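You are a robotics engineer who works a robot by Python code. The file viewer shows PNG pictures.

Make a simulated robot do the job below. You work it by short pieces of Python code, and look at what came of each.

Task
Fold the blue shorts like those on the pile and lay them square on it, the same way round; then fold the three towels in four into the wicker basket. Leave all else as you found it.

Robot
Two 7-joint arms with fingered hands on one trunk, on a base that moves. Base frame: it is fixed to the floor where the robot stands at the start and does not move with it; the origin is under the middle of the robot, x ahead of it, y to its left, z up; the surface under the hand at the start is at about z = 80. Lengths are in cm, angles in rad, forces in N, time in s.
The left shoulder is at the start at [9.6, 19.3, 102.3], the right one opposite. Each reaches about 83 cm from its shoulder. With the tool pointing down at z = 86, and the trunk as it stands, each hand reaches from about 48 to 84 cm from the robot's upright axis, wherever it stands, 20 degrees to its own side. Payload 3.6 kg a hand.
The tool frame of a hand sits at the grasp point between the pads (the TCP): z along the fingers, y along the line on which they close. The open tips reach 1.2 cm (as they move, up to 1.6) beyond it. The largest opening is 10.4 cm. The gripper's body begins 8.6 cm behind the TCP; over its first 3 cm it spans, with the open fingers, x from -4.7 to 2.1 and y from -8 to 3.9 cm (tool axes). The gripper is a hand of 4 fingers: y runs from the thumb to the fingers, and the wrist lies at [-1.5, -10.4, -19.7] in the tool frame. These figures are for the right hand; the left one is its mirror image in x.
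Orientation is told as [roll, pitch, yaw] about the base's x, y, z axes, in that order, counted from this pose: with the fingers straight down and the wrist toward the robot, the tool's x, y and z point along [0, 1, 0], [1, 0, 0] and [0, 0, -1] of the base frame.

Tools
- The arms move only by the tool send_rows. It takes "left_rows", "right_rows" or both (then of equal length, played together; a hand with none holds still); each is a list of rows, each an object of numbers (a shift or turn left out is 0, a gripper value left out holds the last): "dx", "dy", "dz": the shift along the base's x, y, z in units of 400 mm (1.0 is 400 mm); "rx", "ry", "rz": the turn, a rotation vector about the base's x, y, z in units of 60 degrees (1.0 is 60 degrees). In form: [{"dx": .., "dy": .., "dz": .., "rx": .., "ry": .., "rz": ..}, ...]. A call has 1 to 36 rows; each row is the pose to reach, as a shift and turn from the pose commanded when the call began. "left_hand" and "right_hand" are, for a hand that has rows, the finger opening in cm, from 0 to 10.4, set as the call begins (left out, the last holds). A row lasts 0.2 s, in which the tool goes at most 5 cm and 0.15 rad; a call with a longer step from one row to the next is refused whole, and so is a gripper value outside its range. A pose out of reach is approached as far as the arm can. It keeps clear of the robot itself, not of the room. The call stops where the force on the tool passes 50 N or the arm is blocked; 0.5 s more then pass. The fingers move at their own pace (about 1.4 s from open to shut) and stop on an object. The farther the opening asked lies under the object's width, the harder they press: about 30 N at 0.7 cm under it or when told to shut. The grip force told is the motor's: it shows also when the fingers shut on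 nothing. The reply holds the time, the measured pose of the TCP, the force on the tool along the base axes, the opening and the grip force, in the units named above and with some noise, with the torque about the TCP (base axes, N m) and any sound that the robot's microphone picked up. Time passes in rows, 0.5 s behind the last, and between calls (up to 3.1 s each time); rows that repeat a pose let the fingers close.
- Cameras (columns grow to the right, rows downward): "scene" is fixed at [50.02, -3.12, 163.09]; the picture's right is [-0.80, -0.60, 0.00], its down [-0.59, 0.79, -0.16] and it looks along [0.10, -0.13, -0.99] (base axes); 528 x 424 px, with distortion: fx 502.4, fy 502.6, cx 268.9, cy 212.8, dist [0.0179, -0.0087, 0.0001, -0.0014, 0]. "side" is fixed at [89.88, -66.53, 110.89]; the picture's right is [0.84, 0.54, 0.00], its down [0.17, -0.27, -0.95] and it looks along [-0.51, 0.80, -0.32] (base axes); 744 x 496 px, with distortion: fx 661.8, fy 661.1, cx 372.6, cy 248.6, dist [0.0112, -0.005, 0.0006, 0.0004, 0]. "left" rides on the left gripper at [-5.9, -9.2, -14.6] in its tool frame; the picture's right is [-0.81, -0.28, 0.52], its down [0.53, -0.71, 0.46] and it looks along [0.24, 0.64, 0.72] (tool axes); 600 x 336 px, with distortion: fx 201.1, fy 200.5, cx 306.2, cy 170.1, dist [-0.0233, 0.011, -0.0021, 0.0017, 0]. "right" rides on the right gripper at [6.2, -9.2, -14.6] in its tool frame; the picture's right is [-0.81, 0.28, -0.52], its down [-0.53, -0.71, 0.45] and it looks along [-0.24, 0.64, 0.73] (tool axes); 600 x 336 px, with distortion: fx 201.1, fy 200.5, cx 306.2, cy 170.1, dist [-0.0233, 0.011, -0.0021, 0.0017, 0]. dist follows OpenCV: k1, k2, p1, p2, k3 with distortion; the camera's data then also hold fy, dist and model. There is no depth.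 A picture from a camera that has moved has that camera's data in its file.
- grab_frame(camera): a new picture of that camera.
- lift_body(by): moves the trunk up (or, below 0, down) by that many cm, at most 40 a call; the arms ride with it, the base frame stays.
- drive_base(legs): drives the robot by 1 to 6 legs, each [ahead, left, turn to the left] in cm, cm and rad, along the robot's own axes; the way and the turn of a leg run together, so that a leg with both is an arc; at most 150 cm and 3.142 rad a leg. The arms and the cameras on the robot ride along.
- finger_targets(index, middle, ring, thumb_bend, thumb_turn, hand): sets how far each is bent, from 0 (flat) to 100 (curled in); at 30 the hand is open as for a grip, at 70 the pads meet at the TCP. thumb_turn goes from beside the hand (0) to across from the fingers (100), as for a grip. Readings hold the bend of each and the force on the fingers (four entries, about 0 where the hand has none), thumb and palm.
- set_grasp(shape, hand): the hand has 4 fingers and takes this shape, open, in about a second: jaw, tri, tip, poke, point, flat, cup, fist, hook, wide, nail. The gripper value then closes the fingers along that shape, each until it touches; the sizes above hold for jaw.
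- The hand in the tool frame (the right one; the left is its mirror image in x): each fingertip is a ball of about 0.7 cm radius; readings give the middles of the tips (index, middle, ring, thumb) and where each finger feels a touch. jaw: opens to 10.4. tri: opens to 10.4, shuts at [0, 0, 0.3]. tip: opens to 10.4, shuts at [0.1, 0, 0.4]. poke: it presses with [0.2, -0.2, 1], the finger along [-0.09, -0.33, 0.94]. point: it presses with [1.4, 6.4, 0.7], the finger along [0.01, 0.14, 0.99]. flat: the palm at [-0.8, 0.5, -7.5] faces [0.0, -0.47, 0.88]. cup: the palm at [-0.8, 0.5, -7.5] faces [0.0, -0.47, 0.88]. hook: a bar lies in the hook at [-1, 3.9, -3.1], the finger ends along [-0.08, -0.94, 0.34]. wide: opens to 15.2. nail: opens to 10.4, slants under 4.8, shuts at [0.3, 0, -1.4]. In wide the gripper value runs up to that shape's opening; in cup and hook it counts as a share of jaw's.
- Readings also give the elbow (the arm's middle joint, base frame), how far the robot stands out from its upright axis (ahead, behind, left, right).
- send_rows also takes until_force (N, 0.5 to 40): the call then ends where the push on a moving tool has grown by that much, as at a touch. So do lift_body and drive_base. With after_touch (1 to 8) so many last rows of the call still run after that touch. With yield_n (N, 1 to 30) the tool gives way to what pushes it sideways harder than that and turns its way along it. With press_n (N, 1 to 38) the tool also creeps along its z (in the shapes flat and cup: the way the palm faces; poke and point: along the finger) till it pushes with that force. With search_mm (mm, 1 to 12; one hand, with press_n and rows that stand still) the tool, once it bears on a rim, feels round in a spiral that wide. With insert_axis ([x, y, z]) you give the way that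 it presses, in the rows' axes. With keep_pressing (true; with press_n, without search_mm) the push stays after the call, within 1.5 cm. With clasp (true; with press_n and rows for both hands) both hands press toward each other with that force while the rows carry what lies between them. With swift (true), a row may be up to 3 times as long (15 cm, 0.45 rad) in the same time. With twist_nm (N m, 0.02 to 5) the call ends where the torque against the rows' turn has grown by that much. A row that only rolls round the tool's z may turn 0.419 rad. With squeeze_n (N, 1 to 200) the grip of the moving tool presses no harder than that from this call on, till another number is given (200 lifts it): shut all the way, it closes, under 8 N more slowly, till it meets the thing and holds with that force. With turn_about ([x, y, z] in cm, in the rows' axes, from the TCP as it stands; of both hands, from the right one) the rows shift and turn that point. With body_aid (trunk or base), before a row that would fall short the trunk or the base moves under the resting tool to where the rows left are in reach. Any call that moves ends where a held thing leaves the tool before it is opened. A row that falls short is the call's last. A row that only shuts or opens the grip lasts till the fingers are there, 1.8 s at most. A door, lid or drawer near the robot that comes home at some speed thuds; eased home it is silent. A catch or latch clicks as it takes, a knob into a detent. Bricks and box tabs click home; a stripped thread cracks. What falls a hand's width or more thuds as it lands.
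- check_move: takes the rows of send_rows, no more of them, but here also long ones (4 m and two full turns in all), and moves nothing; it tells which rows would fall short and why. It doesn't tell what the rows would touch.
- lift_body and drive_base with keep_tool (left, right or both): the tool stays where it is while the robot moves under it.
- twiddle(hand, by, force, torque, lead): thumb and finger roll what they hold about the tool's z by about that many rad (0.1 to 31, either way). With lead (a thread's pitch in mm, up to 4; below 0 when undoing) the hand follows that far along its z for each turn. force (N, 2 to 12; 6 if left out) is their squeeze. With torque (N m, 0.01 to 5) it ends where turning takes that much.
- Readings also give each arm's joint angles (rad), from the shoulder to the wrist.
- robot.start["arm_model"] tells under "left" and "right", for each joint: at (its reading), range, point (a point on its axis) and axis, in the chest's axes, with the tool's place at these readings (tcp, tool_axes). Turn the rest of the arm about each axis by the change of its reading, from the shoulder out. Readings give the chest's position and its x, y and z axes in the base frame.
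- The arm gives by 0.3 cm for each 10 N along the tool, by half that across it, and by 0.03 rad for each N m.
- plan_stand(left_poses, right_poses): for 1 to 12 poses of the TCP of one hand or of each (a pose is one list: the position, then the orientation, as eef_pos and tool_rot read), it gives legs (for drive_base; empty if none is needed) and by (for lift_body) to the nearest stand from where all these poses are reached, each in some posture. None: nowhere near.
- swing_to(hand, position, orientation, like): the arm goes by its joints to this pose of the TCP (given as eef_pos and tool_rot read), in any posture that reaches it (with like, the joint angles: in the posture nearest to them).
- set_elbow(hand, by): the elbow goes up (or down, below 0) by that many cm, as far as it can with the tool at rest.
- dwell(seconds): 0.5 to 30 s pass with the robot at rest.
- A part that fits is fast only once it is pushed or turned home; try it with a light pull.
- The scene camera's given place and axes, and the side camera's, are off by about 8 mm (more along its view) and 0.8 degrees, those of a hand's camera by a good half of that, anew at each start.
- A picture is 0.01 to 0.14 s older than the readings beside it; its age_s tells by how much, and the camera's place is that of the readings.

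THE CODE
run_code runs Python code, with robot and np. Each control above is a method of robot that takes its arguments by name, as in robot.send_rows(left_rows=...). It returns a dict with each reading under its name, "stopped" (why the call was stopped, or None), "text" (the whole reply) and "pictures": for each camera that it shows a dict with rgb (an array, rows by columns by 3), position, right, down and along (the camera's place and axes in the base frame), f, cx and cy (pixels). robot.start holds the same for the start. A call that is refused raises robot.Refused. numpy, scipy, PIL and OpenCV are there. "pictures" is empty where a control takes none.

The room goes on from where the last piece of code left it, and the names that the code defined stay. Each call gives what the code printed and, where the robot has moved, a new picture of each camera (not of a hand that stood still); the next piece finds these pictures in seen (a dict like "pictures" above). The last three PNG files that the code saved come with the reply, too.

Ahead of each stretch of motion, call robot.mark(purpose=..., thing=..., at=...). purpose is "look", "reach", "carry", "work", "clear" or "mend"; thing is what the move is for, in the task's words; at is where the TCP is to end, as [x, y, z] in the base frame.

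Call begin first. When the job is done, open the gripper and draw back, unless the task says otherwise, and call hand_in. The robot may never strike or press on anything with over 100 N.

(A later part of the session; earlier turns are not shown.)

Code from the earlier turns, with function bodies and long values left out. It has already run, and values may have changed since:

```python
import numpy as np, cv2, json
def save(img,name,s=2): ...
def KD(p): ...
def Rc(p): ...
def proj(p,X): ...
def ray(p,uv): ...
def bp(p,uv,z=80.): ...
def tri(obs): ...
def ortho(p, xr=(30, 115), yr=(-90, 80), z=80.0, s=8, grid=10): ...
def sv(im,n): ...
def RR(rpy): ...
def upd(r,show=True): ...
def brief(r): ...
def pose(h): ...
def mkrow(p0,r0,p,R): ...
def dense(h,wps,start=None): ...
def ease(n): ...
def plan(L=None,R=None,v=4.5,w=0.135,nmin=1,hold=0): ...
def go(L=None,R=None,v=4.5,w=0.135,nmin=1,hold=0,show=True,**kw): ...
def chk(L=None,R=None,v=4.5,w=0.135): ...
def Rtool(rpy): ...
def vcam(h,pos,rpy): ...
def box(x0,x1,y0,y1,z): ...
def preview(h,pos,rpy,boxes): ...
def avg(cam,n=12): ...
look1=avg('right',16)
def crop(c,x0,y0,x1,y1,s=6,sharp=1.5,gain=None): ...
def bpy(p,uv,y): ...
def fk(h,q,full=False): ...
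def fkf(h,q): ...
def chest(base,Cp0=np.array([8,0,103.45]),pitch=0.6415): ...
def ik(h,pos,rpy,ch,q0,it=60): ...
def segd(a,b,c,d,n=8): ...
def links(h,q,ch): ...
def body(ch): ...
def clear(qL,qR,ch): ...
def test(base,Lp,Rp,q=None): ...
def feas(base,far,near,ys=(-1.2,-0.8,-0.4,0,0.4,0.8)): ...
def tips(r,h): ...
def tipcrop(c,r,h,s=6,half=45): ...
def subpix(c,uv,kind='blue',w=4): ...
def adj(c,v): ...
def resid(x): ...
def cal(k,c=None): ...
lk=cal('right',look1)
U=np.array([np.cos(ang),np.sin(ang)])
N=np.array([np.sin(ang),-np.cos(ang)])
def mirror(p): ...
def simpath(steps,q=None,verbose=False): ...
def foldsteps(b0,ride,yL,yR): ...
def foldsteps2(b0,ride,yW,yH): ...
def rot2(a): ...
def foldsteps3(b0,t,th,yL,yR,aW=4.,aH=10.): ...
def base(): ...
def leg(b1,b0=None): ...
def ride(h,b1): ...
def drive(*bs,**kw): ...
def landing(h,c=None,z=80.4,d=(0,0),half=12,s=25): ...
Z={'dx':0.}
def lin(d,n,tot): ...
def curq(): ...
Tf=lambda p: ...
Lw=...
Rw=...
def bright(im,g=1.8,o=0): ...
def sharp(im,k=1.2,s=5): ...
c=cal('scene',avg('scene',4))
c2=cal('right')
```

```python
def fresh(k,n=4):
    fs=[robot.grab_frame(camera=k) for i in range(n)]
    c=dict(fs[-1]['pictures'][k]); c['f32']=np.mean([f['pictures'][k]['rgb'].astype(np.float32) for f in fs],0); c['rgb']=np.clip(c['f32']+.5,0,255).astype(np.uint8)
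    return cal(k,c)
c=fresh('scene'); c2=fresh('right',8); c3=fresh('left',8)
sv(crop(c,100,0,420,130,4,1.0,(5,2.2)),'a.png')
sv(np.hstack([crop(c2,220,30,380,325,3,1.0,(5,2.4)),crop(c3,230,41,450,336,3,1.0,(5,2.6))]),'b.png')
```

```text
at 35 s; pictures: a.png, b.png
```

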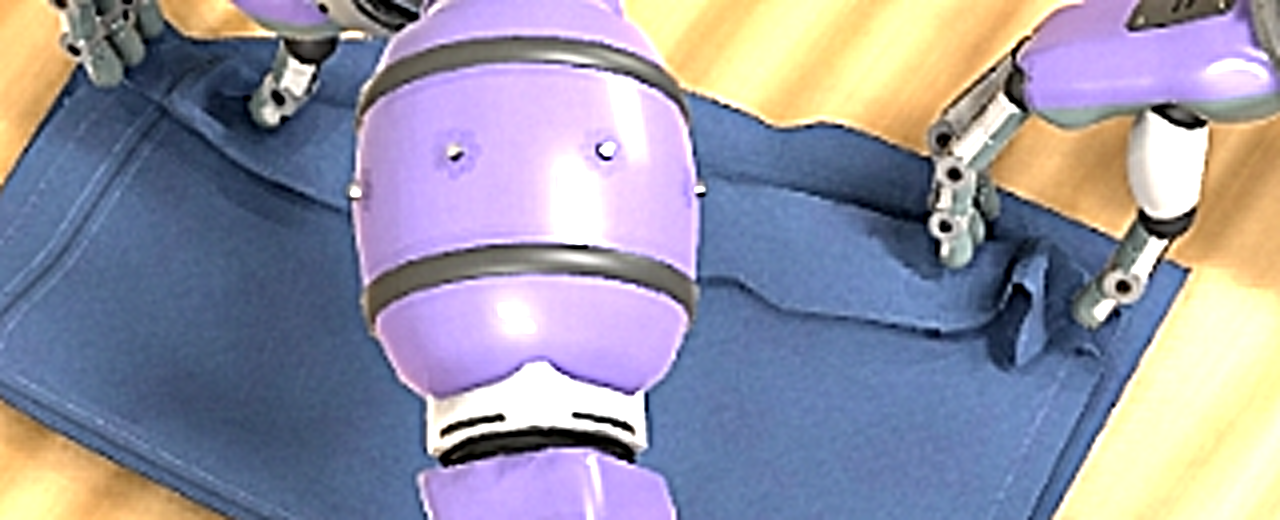

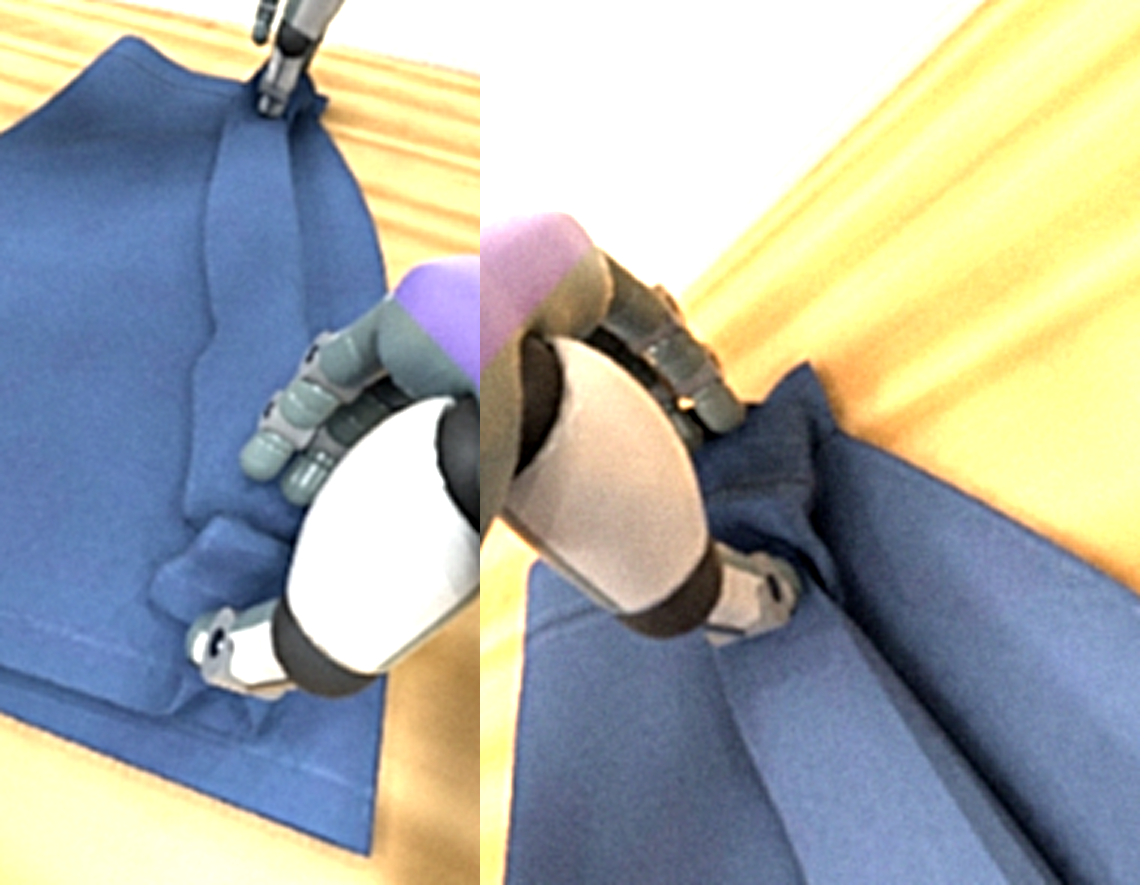

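```python
robot.mark(purpose='clear',thing='the blue shorts',at=[58,-44,92])
r=go(L=[([91.5,-30.5,88],[0.2,-0.2,0.1]),([81,-28,94],[0,0,-0.5])],R=[([59,-44.5,88],[0.4,0,0.1]),([56,-45,93],[0,0,-0.3])],left_hand=8,right_hand=8)
robot.mark(purpose='reach',thing='the blue shorts, turned-back side seam',at=ride('right',[14,-31,0]))
r=drive([14,-31,0])
c=fresh('scene'); c2=fresh('right',6); c3=fresh('left',6)
sv(np.hstack([bright(ortho(c,(44,104),(-55,-8),81,15,5)),bright(ortho(c3,(44,104),(-55,-8),81,15,5))]),'a.png')
```

```text
t 37.3 stopped: None base [13.09, -13.53, -0.52]
  left [80.95, -27.96, 93.99] [-0.002, 0.0, -0.499] F [-0.1, -0.1, -0.3] w 8.03 gf 0.2 ff [0.1, 0.0, 0.1, 0.0, 0.0, 0.1] elb [61.9, -0.4, 97.1]
  right [56.03, -45.03, 93.07] [0.002, -0.002, -0.293] F [-0.8, -0.3, 0.2] w 7.99 gf 0.1 ff [0.0, 0.1, 0.0, 0.0, 0.0, 0.0] elb [26.5, -62.5, 102.1]
  >> left joints allow a turn about the tool's z of: [1.396, -1.745] | right joints allow a turn about the tool's z of: [4.538, -0.698]
t 39.5 stopped: None base [13.76, -30.92, 0.014]
  left [80.08, -9.02, 94.04] [-0.002, 0.0, 0.033] F [-0.3, -0.3, 0.0] w 8.03 gf 0.1 ff [0.0, 0.0, 0.0, 0.0, 0.0, 0.0] elb [49.7, 5.0, 97.1]
  right [67.21, -36.32, 93.03] [0.002, -0.003, 0.239] F [-0.8, -0.1, -0.4] w 7.99 gf 0.1 ff [0.0, 0.1, 0.0, 0.1, 0.0, 0.0] elb [50.7, -66.4, 102.1]
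at 40 s; pictures: scene, right, left, side, a.png
```

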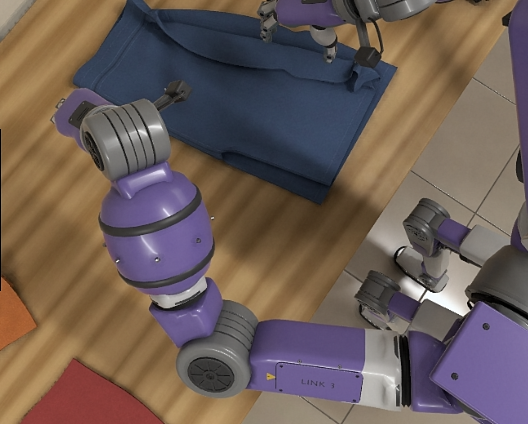

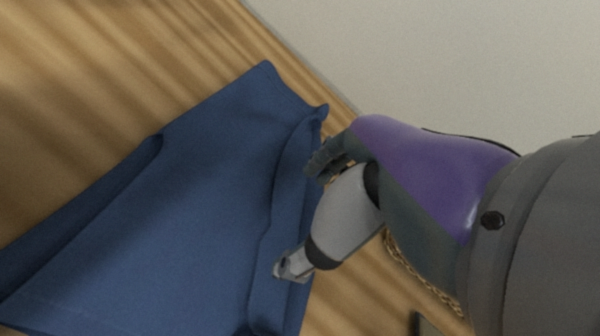

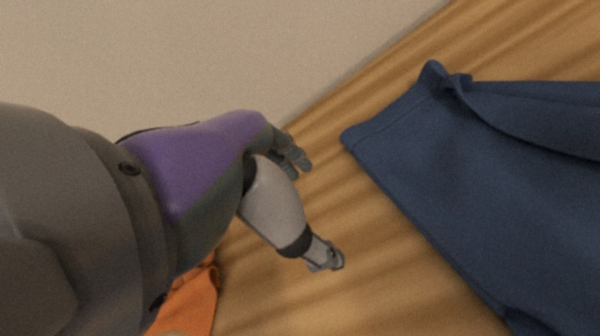

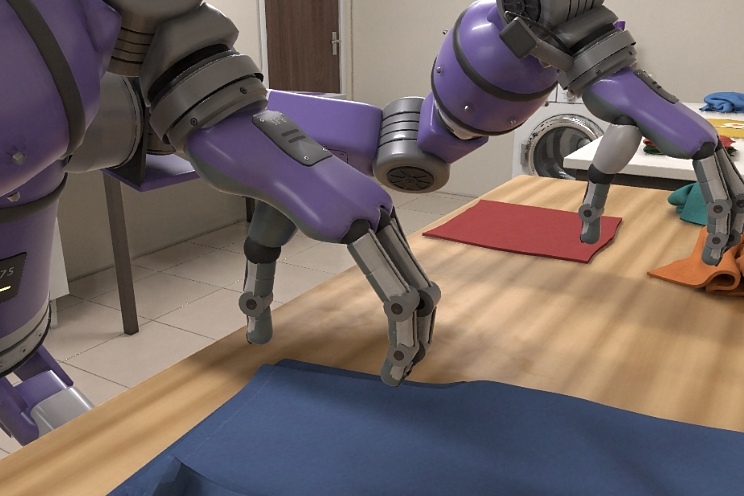

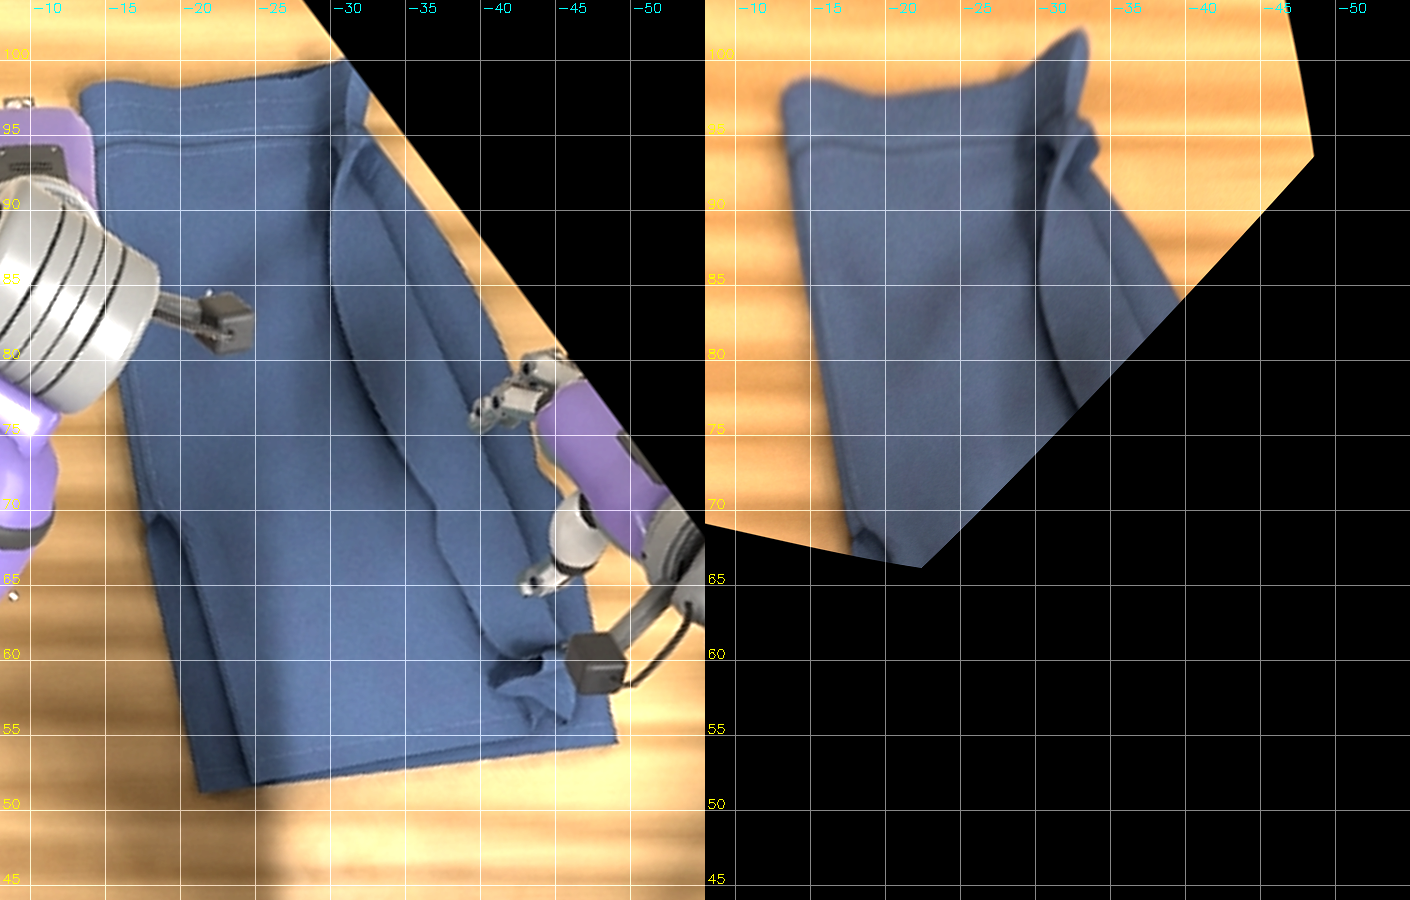

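```python
Rw=[([71,-28.5,86.5],[0,0,0.3]),([72.3,-27.3,82.3],[0,0,0.3])]
robot.mark(purpose='mend',thing='smooth the turned-back side seam of the blue shorts',at=[78,-46,82.3])
r=go(R=Rw,v=3.5)
r=go(R=[([77.2,-44,82.2],[0,0,0.3]),([78,-47,83.5],[0,0,0.25])],v=2.0)
c=fresh('scene'); c3=fresh('left',6)
sv(np.hstack([bright(ortho(c,(44,104),(-55,-8),81,15,5)),bright(ortho(c3,(44,104),(-55,-8),81,15,5))]),'a.png')
```

```text
t 41.4 stopped: None base [13.77, -30.95, 0.016]
  left [80.1, -9.03, 94.03] [-0.002, 0.0, 0.033] F [-0.2, -0.2, 0.1] w 8.03 gf 0.0 ff [0.1, 0.0, 0.0, 0.0, 0.0, 0.1] elb [49.7, 5.0, 97.1]
  right [72.31, -27.27, 82.3] [0.003, -0.002, 0.3] F [-0.9, 0.1, 0.4] w 7.99 gf 0.1 ff [0.1, 0.0, 0.0, 0.0, 0.1, 0.0] elb [53.7, -58.9, 97.1]
  >> right joints allow a turn about the tool's z of: [2.094, -0.698]
t 44.4 stopped: None base [13.77, -30.95, 0.016]
  left [80.1, -9.03, 94.03] [-0.002, 0.002, 0.033] F [-0.1, -0.3, -0.2] w 8.03 gf 0.0 ff [0.1, 0.0, 0.0, 0.0, 0.0, 0.0] elb [49.7, 5.0, 97.1]
  right [78.04, -47.06, 83.49] [0.002, 0.0, 0.25] F [-0.6, -0.1, 0.2] w 7.99 gf 0.0 ff [0.0, 0.1, 0.1, 0.0, 0.0, 0.1] elb [47.4, -70.5, 98.2]
  >> right joints allow a turn about the tool's z of: [2.443, -0.349]
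at 44 s; pictures: scene, right, side, a.png
```

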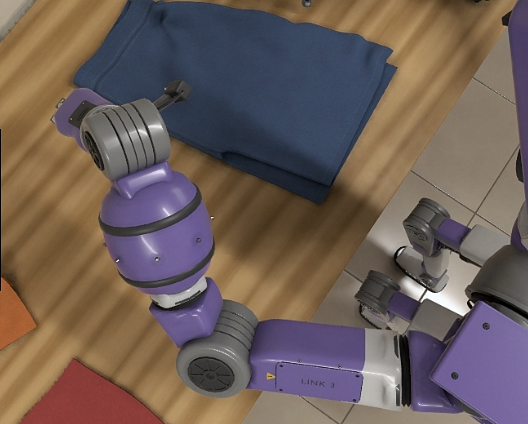

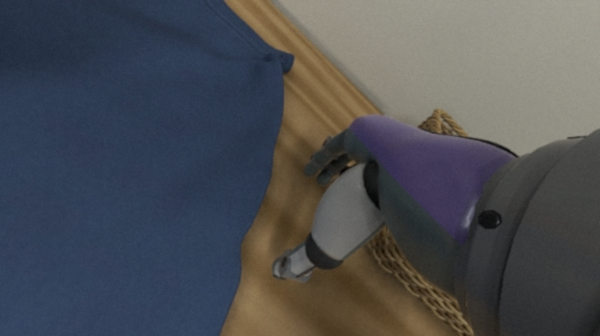

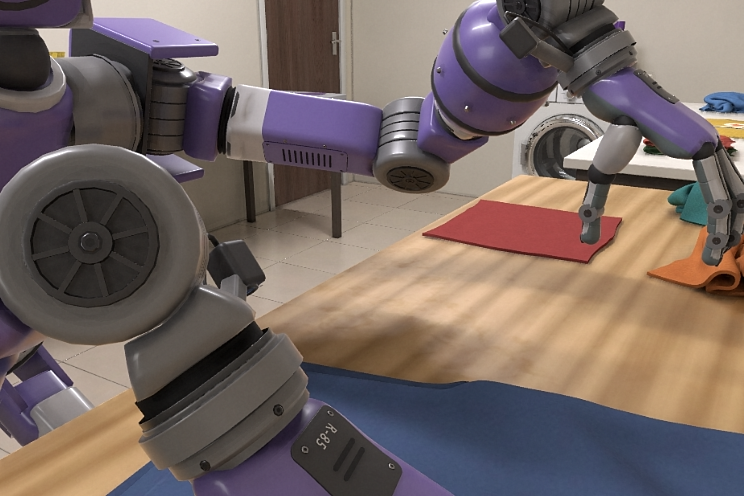

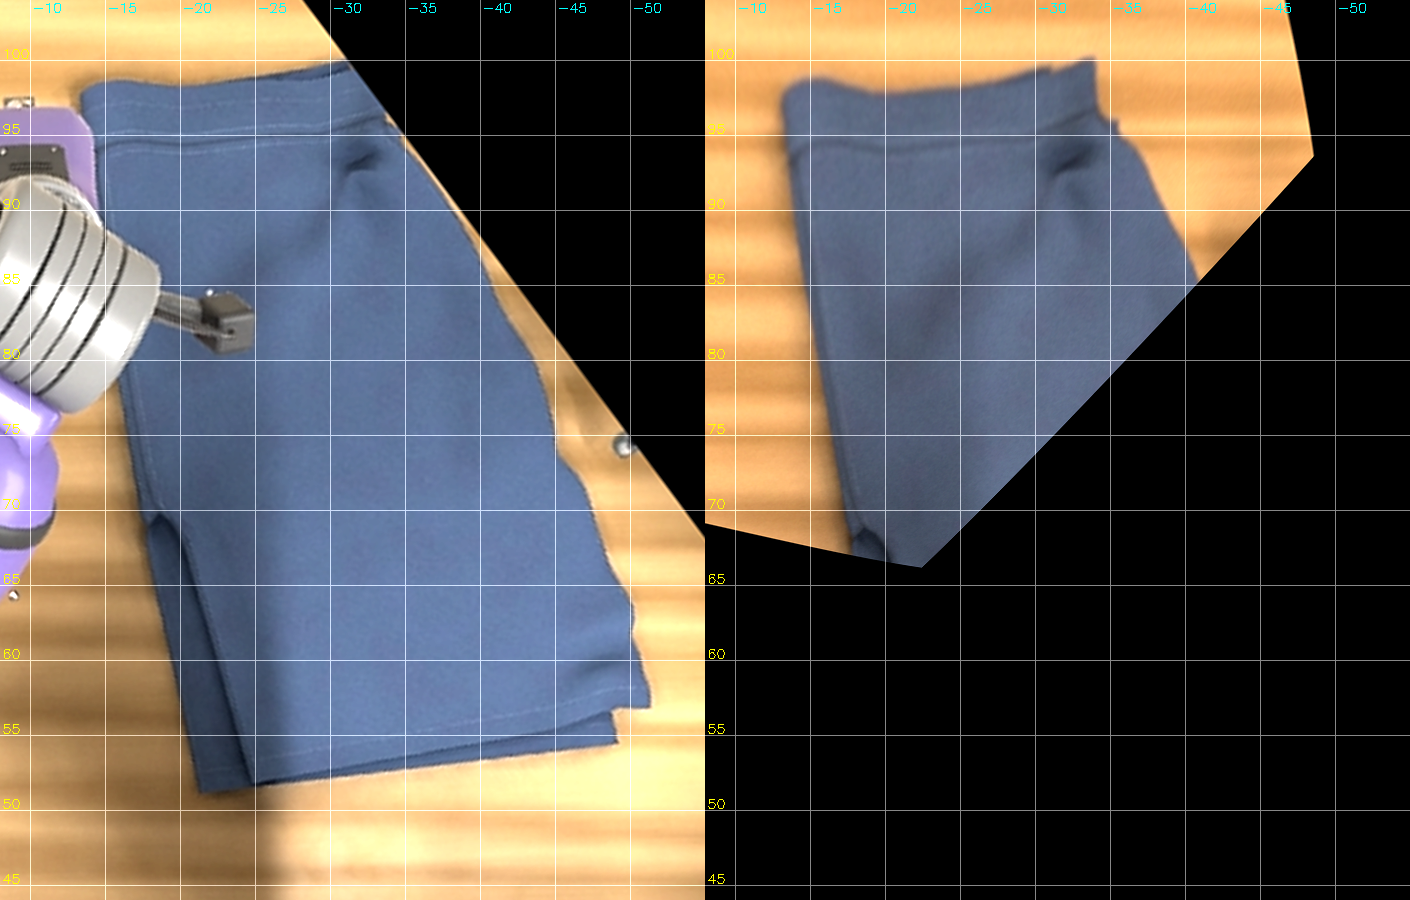

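```python
F0=np.array([98.5,-14])-26.7*U
gL=F0+3.8*N; gR=F0+24.3*N; print(gL,gR)
Lw=[([*(gL+[1.5,2]),87.5],[0,0,0.096]),([*gL,82.5],[0,0,0.096])]
Rw=[([*(gR+[2,-3]),85.5],[0,0,0.16]),([*(gR+[0.3,-0.4]),84.3],[0,0,0.096]),([*gR,82.4],[0,0,0.096])]
r=chk(L=Lw,R=Rw)
assert 'every row is in reach' in r['text']
robot.mark(purpose='reach',thing='the blue shorts at the cross-fold line',at=[*gR,81.6])
r=go(L=Lw,R=Rw,v=3.5,left_hand=6,right_hand=6)
r=upd(robot.send_rows(left_rows=[Z]*5,right_rows=[Z]*5,press_n=8))
print(tips(r,'left').round(1),tips(r,'right').round(1))
```

```text
[ 72.28713536 -20.34158715] [ 74.25197329 -40.74720921]
6 rows: every row is in reach
left fingertips at the last pose, as now bent (base frame): [[77.0, -20.5, 82.1], [76.9, -18.8, 82.1], [76.8, -17.1, 82.4], [67.5, -20.8, 82.2]]
right fingertips at the last pose, as now bent (base frame): [[78.8, -39.7, 82.0], [79.0, -41.4, 82.0], [79.3, -42.9, 82.4], [69.4, -41.2, 82.1]]
t 46.5 stopped: None base [13.77, -30.95, 0.016]
  left [72.28, -20.37, 82.48] [0.003, -0.002, 0.094] F [0.0, -0.1, -0.1] w 6.12 gf 0.0 ff [0.0, 0.0, 0.1, 0.1, 0.1, 0.1] elb [48.5, 2.4, 89.3]
  right [74.25, -40.71, 82.36] [-0.002, 0.002, 0.094] F [-0.7, -0.1, 0.2] w 5.98 gf 0.1 ff [0.0, 0.0, 0.1, 0.0, 0.0, 0.1] elb [49.4, -67.8, 97.5]
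  >> left joints allow a turn about the tool's z of: [2.793, -2.269] | right joints allow a turn about the tool's z of: [2.443, -0.698]
t 47.8 stopped: None base [13.77, -30.95, 0.016]
  left [72.25, -20.37, 81.53] [0.003, -0.007, 0.092] F [0.5, -0.1, 7.4] w 6.08 gf 0.0 ff [0.1, 0.1, 0.1, 0.0, 0.0, 0.1] elb [48.2, 2.5, 88.8]
  right [74.24, -40.71, 81.52] [0.0, -0.005, 0.094] F [0.6, 0.2, 8.2] w 5.98 gf 0.1 ff [0.0, 0.1, 0.0, 0.0, 0.0, 0.0] elb [49.3, -67.8, 97.1]
  >> left joints allow a turn about the tool's z of: [2.967, -2.269] | right joints allow a turn about the tool's z of: [2.443, -0.698]
[[ 76.  -20.6  81.1]
 [ 75.8 -19.   81.2]
 [ 75.7 -17.3  81.6]
 [ 68.4 -20.7  81.2]] [[ 77.9 -39.7  81.2]
 [ 78.  -41.5  81.2]
 [ 78.3 -43.1  81.5]
 [ 70.4 -41.1  81.2]]
at 48 s; pictures: scene, right, left, side
```

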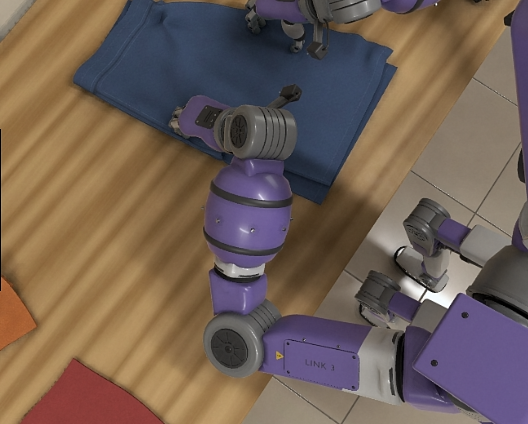

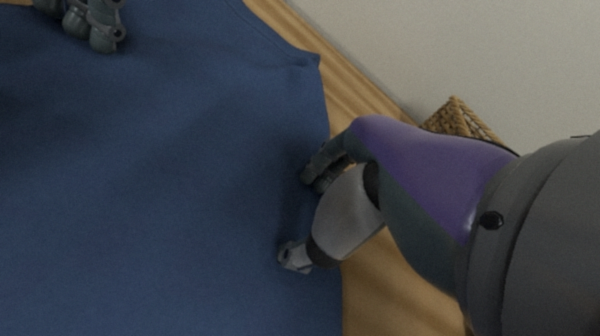

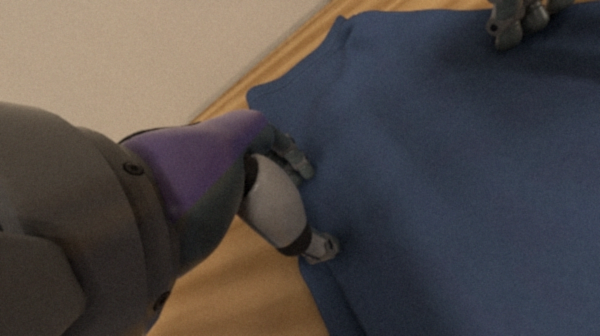

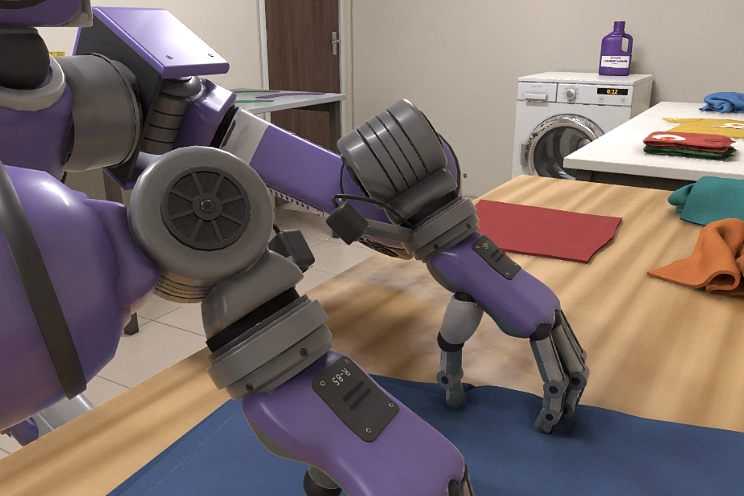

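```python
robot.mark(purpose='work',thing='pinch up the blue shorts at the cross-fold line',at=[*gR,81.6])
r=upd(robot.send_rows(left_rows=[Z]*8,right_rows=[Z]*8,left_hand=0,right_hand=0,press_n=8,squeeze_n=7.5))
print(tips(r,'left').round(1),tips(r,'right').round(1))
c=fresh('scene'); sv(bright(ortho(c,(44,104),(-55,-8),81,15,5)),'a.png')
```

```text
t 49.9 stopped: None base [13.77, -30.95, 0.016]
  left [72.37, -20.37, 81.57] [0.0, -0.007, 0.093] F [1.2, -0.9, 8.7] w 1.55 gf 0.0 ff [0.0, 0.1, 0.0, 0.1, 0.0, 0.0] elb [48.2, 2.5, 88.8]
  right [74.29, -40.72, 81.54] [-0.004, -0.005, 0.094] F [1.6, -0.1, 8.5] w 2.84 gf 0.0 ff [0.0, 0.1, 0.0, 0.0, 0.0, 0.0] elb [49.3, -67.8, 97.1]
  >> left joints allow a turn about the tool's z of: [2.967, -2.269] | right joints allow a turn about the tool's z of: [2.443, -0.698]
[[ 73.8 -20.9  81.2]
 [ 73.4 -19.1  81.2]
 [ 72.9 -17.6  81.4]
 [ 70.  -20.6  81.2]] [[ 75.5 -40.1  81.2]
 [ 75.5 -41.7  81.1]
 [ 74.8 -43.4  81.6]
 [ 70.7 -41.1  81.2]]
at 50 s; pictures: scene, right, left, side, a.png
```

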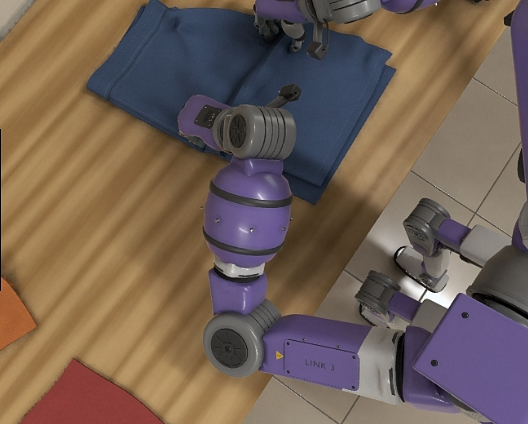

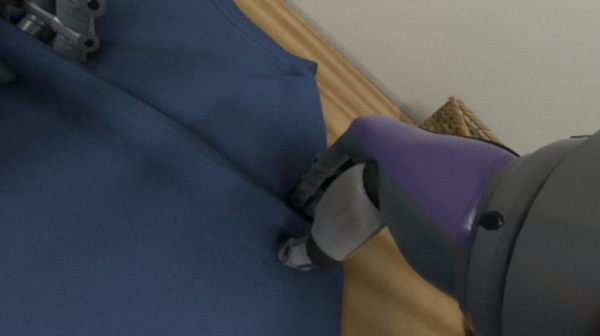

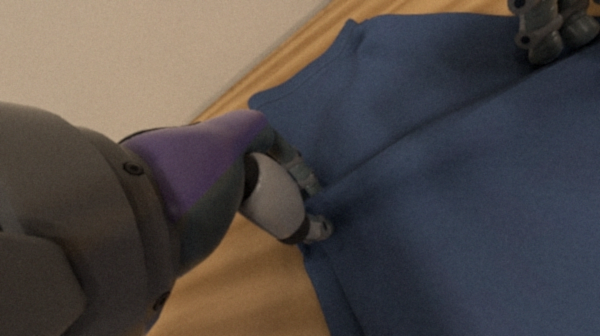

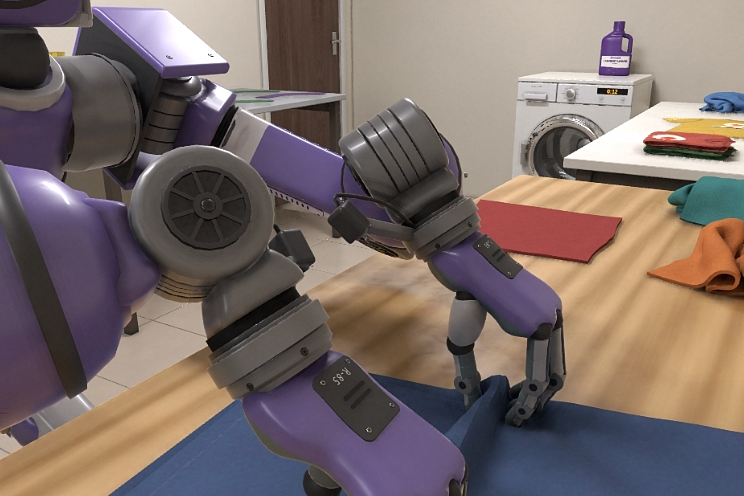

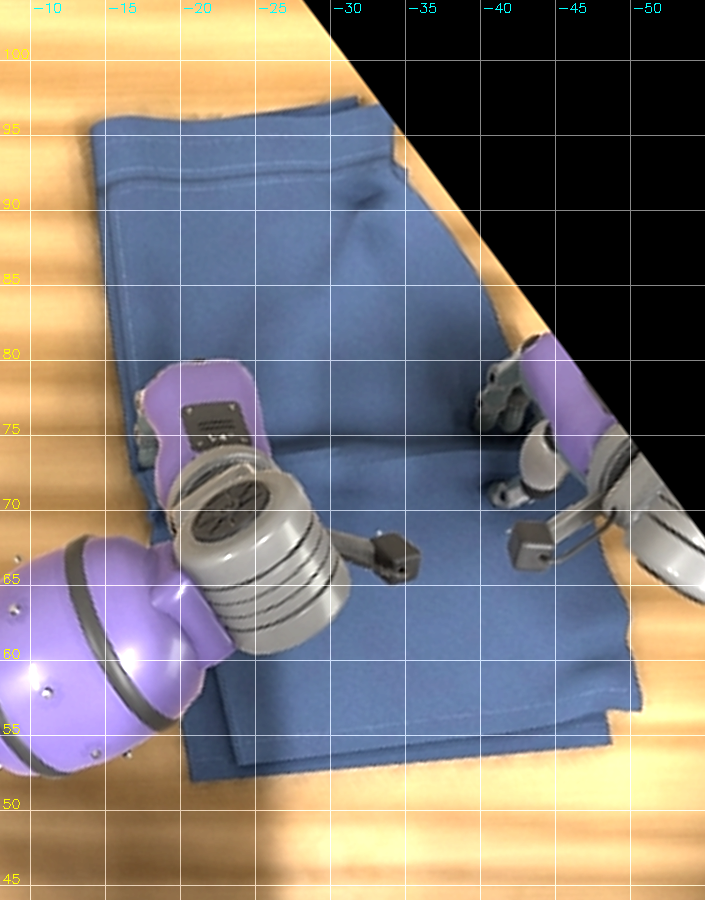

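```python
r=upd(robot.send_rows(left_rows=[Z]*5,right_rows=[Z]*5,left_hand=0,right_hand=0,press_n=7,squeeze_n=25))
print(tips(r,'left').round(1),tips(r,'right').round(1))
c=fresh('scene'); sv(bright(ortho(c,(44,104),(-55,-8),81,15,5)),'a.png')
```

```text
t 52.6 stopped: None base [13.77, -30.95, 0.016]
  left [72.3, -20.31, 81.62] [0.002, -0.005, 0.094] F [1.4, -0.6, 7.4] w 0.0 gf 25.2 ff [0.0, 0.0, 0.0, 0.1, 0.1, 0.0] elb [48.2, 2.5, 88.8]
  right [74.17, -40.68, 81.55] [-0.002, 0.0, 0.094] F [-2.0, 1.0, 7.0] w 0.0 gf 25.4 ff [0.0, 0.0, 0.0, 0.1, 0.0, 0.0] elb [49.39, -67.7, 97.1]
  >> left joints allow a turn about the tool's z of: [2.967, -2.269] | right joints allow a turn about the tool's z of: [2.443, -0.698]
[[ 72.7 -20.9  81.2]
 [ 72.4 -19.2  81.1]
 [ 72.  -17.6  81.6]
 [ 70.8 -20.7  81.4]] [[ 74.1 -40.1  81.3]
 [ 74.1 -41.9  81.3]
 [ 74.3 -43.3  81.6]
 [ 72.1 -40.8  81.2]]
at 53 s; pictures: scene, right, left, side, a.png
```

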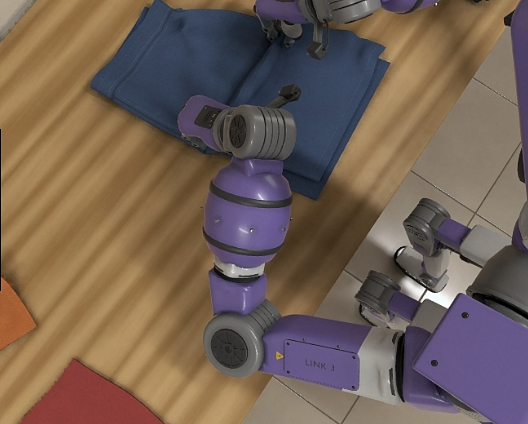

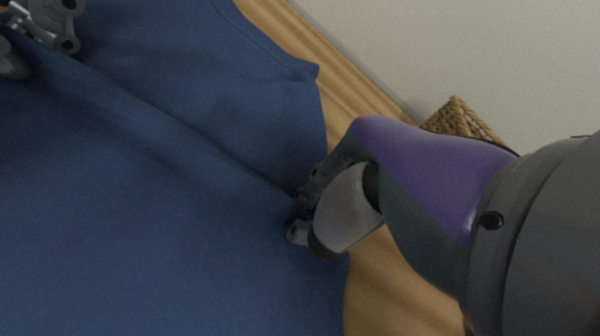

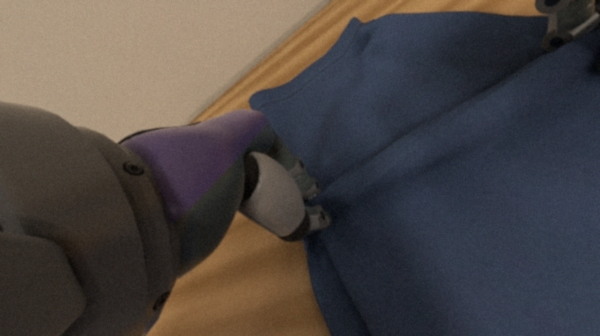

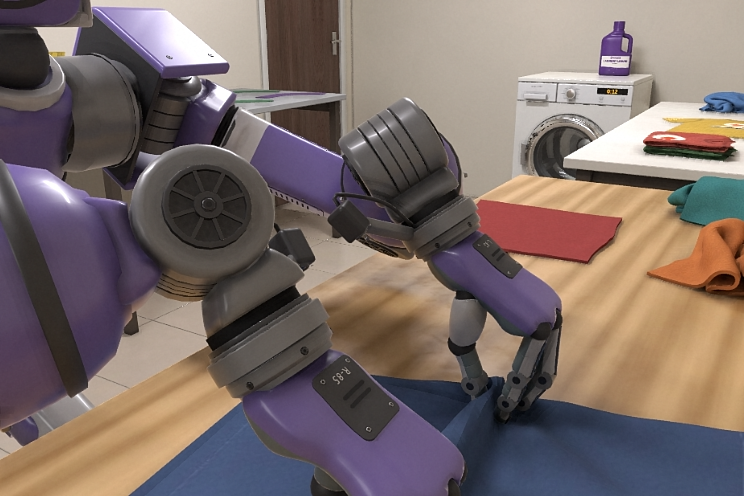

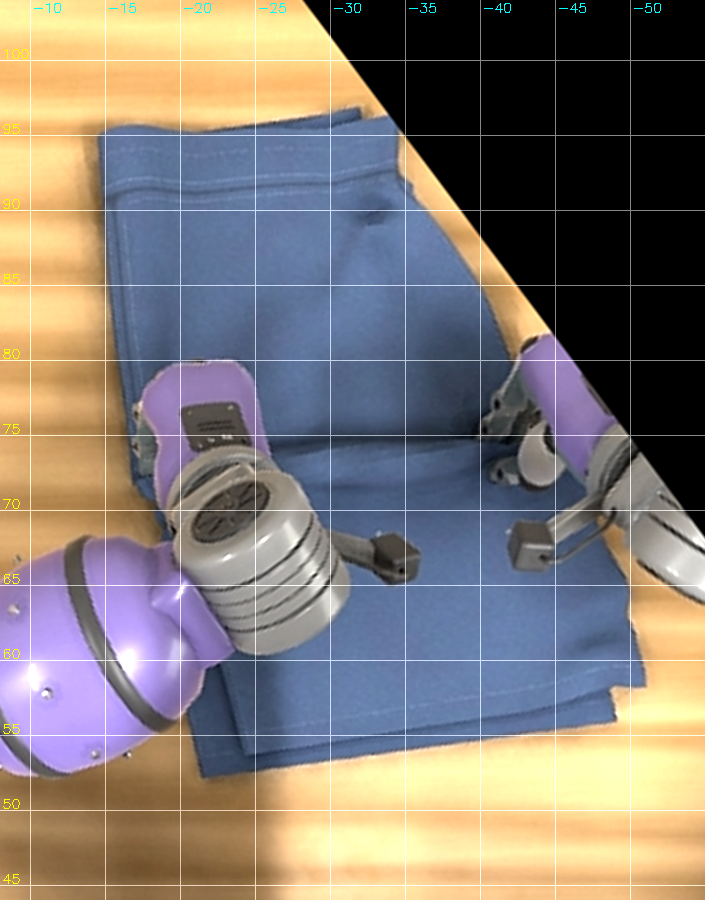

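```python
pL,_=pose('left'); pR,_=pose('right')
Lw=[([pL[0],pL[1],95],[0,0,0.094]),([pL[0],pL[1],110.5],[0,-0.2,0.094])]; Rw=[([pR[0],pR[1],95],[0,0,0.094]),([pR[0],pR[1],110.5],[0,-0.2,0.094])]
r=chk(L=Lw,R=Rw,v=2.8); assert 'every row is in reach' in r['text']
robot.mark(purpose='work',thing='fold the blue shorts across by lifting them at the fold line',at=Rw[-1][0])
r=go(L=Lw,R=Rw,v=2.8)
```

```text
13 rows: every row is in reach
left fingertips at the last pose, as now bent (base frame): [[72.7, -20.9, 109.8], [72.5, -19.3, 109.7], [72.0, -17.5, 110.1], [70.9, -20.7, 109.5]]
right fingertips at the last pose, as now bent (base frame): [[74.1, -40.1, 109.8], [74.3, -41.9, 109.8], [74.4, -43.4, 110.1], [72.3, -40.9, 109.4]]
t 55.6 stopped: None base [13.77, -30.95, 0.016]
  left [72.28, -20.37, 110.09] [-0.002, -0.197, 0.096] F [0.0, -0.8, -1.6] w 0.0 gf 24.8 ff [0.1, 0.0, 0.0, 0.0, 0.0, 0.0] elb [49.5, 2.9, 112.2]
  right [74.23, -40.71, 110.08] [-0.004, -0.201, 0.094] F [-0.7, 1.3, -1.4] w 0.0 gf 25.4 ff [0.0, 0.0, 0.0, 0.0, 0.0, 0.0] elb [50.3, -64.8, 110.5]
  >> left joints allow a turn about the tool's z of: [2.094, -1.222] | right joints allow a turn about the tool's z of: [1.571, -0.524]
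at 56 s; pictures: scene, right, left, side
```

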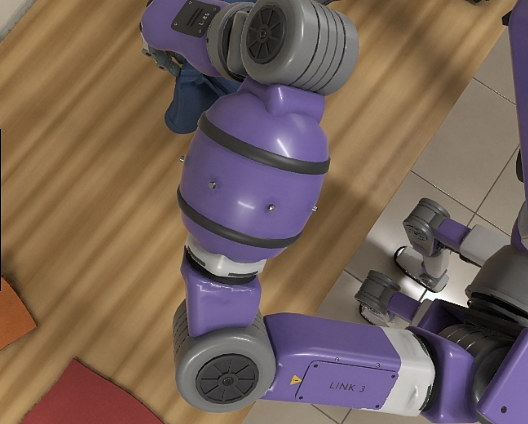

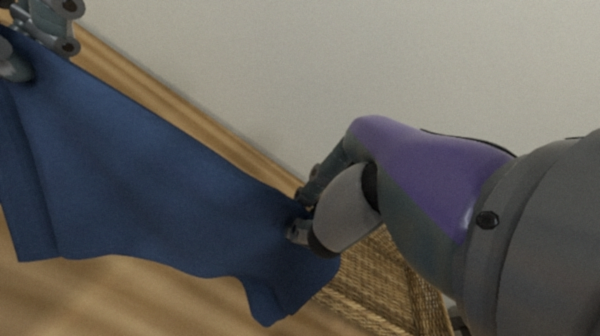

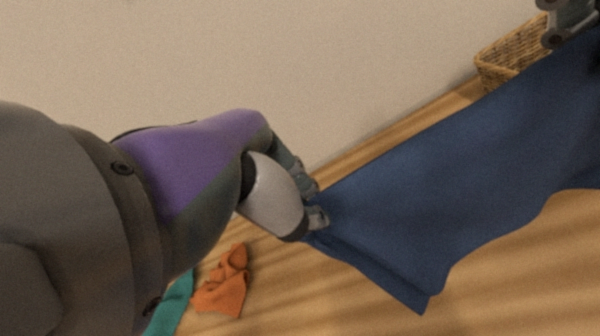

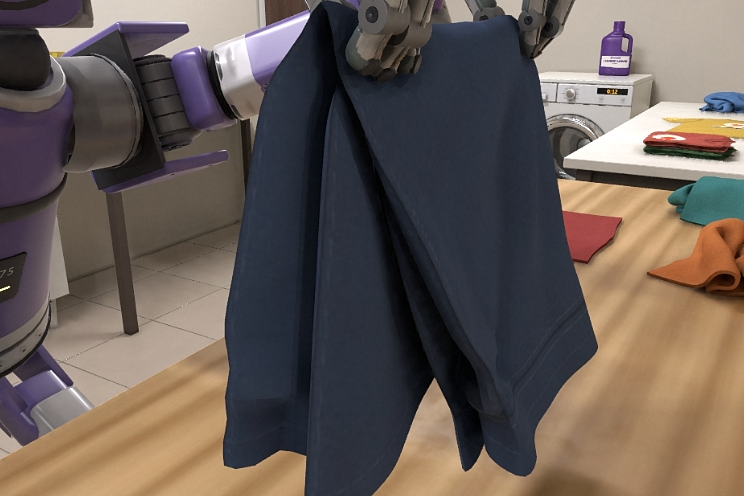

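```python
sd=fresh('side',1); sc=fresh('scene',1)
print('waist at centre fold',tri([(sd,[597,349]),(sc,[168,127])]))
print('hem inner lower leg',tri([(fresh('right',1),[18,261]),(fresh('left',1),[423,315])]))
print('waist side (assume y=-34)',bpy(sd,[[528,476],[467,470]],-33.5).round(1),' hem outer',bpy(sd,[[226,465],[306,495]],-46).round(1))
robot.mark(purpose='carry',thing='the blue shorts to the pile',at=ride('right',[-3,-80,0]))
r=drive([-3,-80,0])
cR=fresh('right',6); cL=fresh('left',6)
sv(np.hstack([bright(ortho(cR,(40,86),(-104,-56),82.8,14,5),1.5),bright(ortho(cL,(40,86),(-104,-56),82.8,14,5),1.5)]),'a.png')
```

```text
waist at centre fold (array([ 78.42982279, -15.83846509,  86.12009817]), [array([-6.9,  1. ]), array([-3.3, -1.2])])
hem inner lower leg (array([ 65.72080712, -23.04795928,  92.01246134]), [array([-0.7,  0.5]), array([-0.3, -0.4])])
waist side (assume y=-34) [[ 79.5 -33.5  86. ]
 [ 75.7 -33.5  84.8]]  hem outer [[ 68.  -46.   90. ]
 [ 73.  -46.   90.4]]
t 63.9 stopped: None base [-2.84, -80.18, 0.006]
  left [55.43, -70.51, 110.03] [-0.002, -0.197, 0.085] F [-0.3, -0.8, -1.5] w 0.0 gf 24.7 ff [0.0, 0.0, 0.0, 0.1, 0.0, 0.1] elb [32.8, -47.0, 112.2]
  right [57.17, -90.87, 110.04] [-0.004, -0.199, 0.084] F [-0.2, 1.0, -1.0] w 0.0 gf 25.5 ff [0.0, 0.1, 0.1, 0.0, 0.1, 0.0] elb [33.0, -114.8, 110.5]
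at 64 s; pictures: scene, right, left, side, a.png
```

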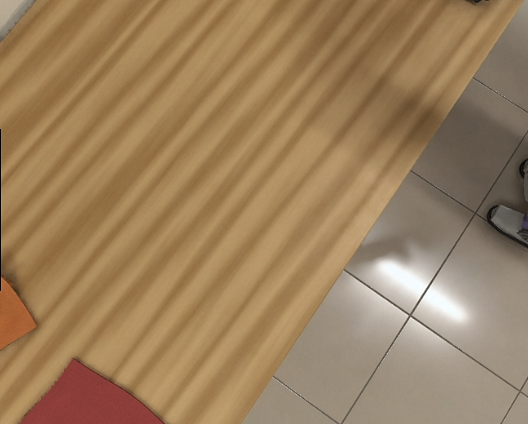

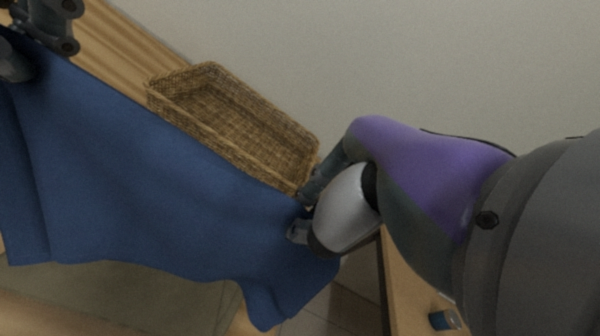

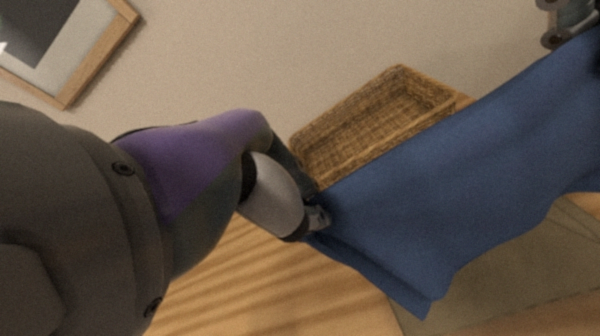

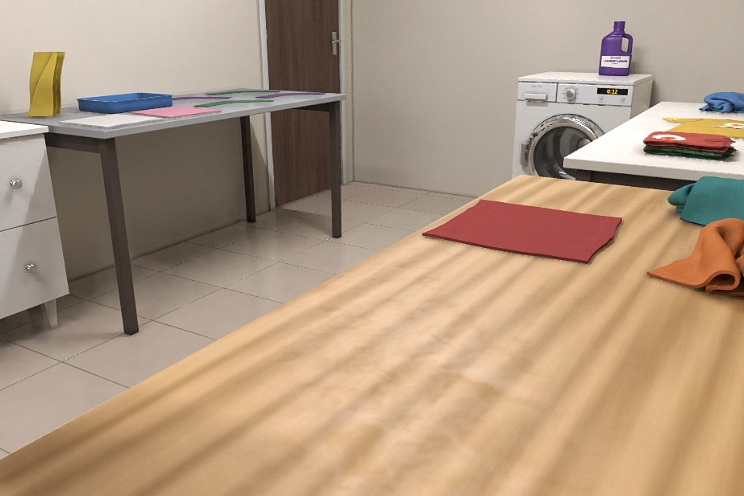

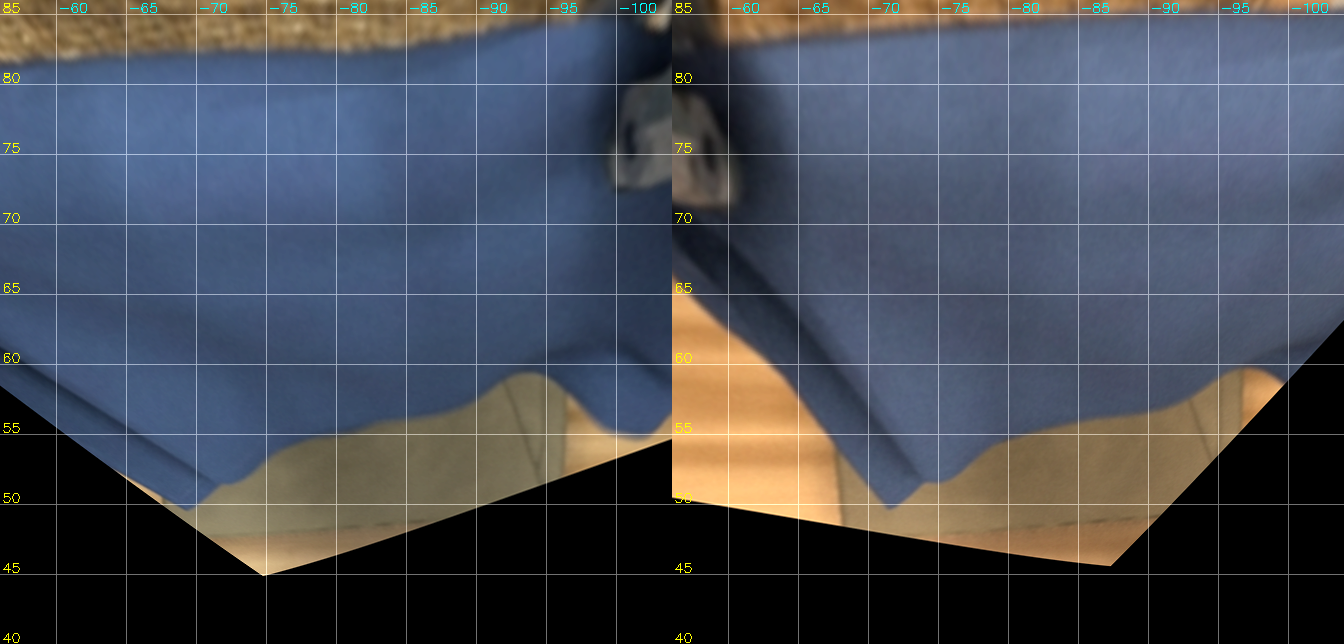

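```python
sv(np.hstack([crop(cR,130,45,340,215,3,1.0,(5,1.7)),crop(cL,275,45,485,215,3,1.0,(5,1.5))]),'a.png')
print('rim far-left',tri([(cR,[211,62.5])]*1+[(cL,[291,139])]))
print('rim far-right',tri([(cR,[318,139]),(cL,[399,65])]))
print('look1 base front',bp(lk,[[28,207],[120,170],[219,119]],80).round(1))
for z in (88,90,92): print(z,'look1 rim front',bp(lk,[[0,170],[120,129],[225,86]],z).round(1).tolist(),'rim back',bp(lk,[[0,54],[150,45]],z).round(1).tolist(),'cR near-left',bp(cR,[147,84],z).round(1),'cL near-right',bp(cL,[456,94],z).round(1))
print(lk['position'],cR['position'])
```

```text
rim far-left (array([ 98.98862683, -58.017501  ,  93.43921026]), [array([ 0.2, -0.3]), array([0.2, 0.2])])
rim far-right (array([100.63120323, -94.48082803,  93.80828765]), [array([-0.6,  0.8]), array([-0.5, -1. ])])
look1 base front [[ 83.4 -57.1  80. ]
 [ 82.2 -68.7  80. ]
 [ 82.8 -95.2  80. ]]
88 look1 rim front [[82.7, -58.2, 88.0], [82.8, -71.7, 88.0], [84.7, -99.4, 88.0]] rim back [[112.6, -71.1, 88.0], [112.2, -98.8, 88.0]] cR near-left [[ 82.8 -54.7  88. ]] cL near-right [[ 84.8 -98.6  88. ]]
90 look1 rim front [[80.2, -58.2, 90.0], [80.2, -70.7, 90.0], [82.0, -96.4, 90.0]] rim back [[107.9, -70.2, 90.0], [107.6, -95.9, 90.0]] cR near-left [[ 80.6 -56.5  90. ]] cL near-right [[ 82.4 -97.4  90. ]]
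92 look1 rim front [[77.6, -58.1, 92.0], [77.7, -69.6, 92.0], [79.3, -93.5, 92.0]] rim back [[103.3, -69.2, 92.0], [103.0, -93.0, 92.0]] cR near-left [[ 78.4 -58.3  92. ]] cL near-right [[ 80.1 -96.2  92. ]]
[ 46.18637811 -57.12358523 116.66844045] [ 45.14445836 -85.80681211 122.44400214]
at 64 s; pictures: a.png
```

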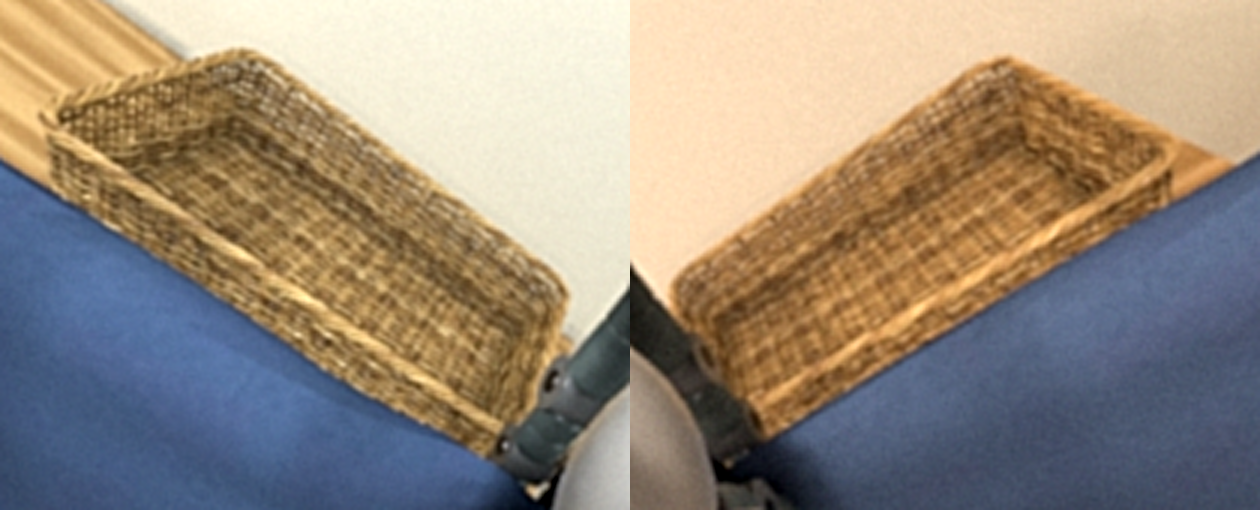

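```python
def shifted(c,d): c=dict(c); c['position']=c['position']+np.array(d); return c
lk2=shifted(lk,[-0.8,-0.3,0])
print('near-right rim',tri([(lk2,[225,86]),(cL,[455,95])]))
print('far-right rim',tri([(lk2,[152,45]),(cL,[399,65]),(cR,[318,139])]))
sv(crop(look1,0,30,260,220,5,1.0,(5,1.7)),'a.png')
```

```text
near-right rim (array([ 81.68079174, -96.9719331 ,  90.06269521]), [array([-0.9, -1.3]), array([1.2, 1.3])])
far-right rim (array([104.98260448, -95.48841496,  91.29502406]), [array([-0.8, -2.3]), array([-1.2,  0.6]), array([-0.3,  1.9])])
at 64 s; pictures: a.png
```

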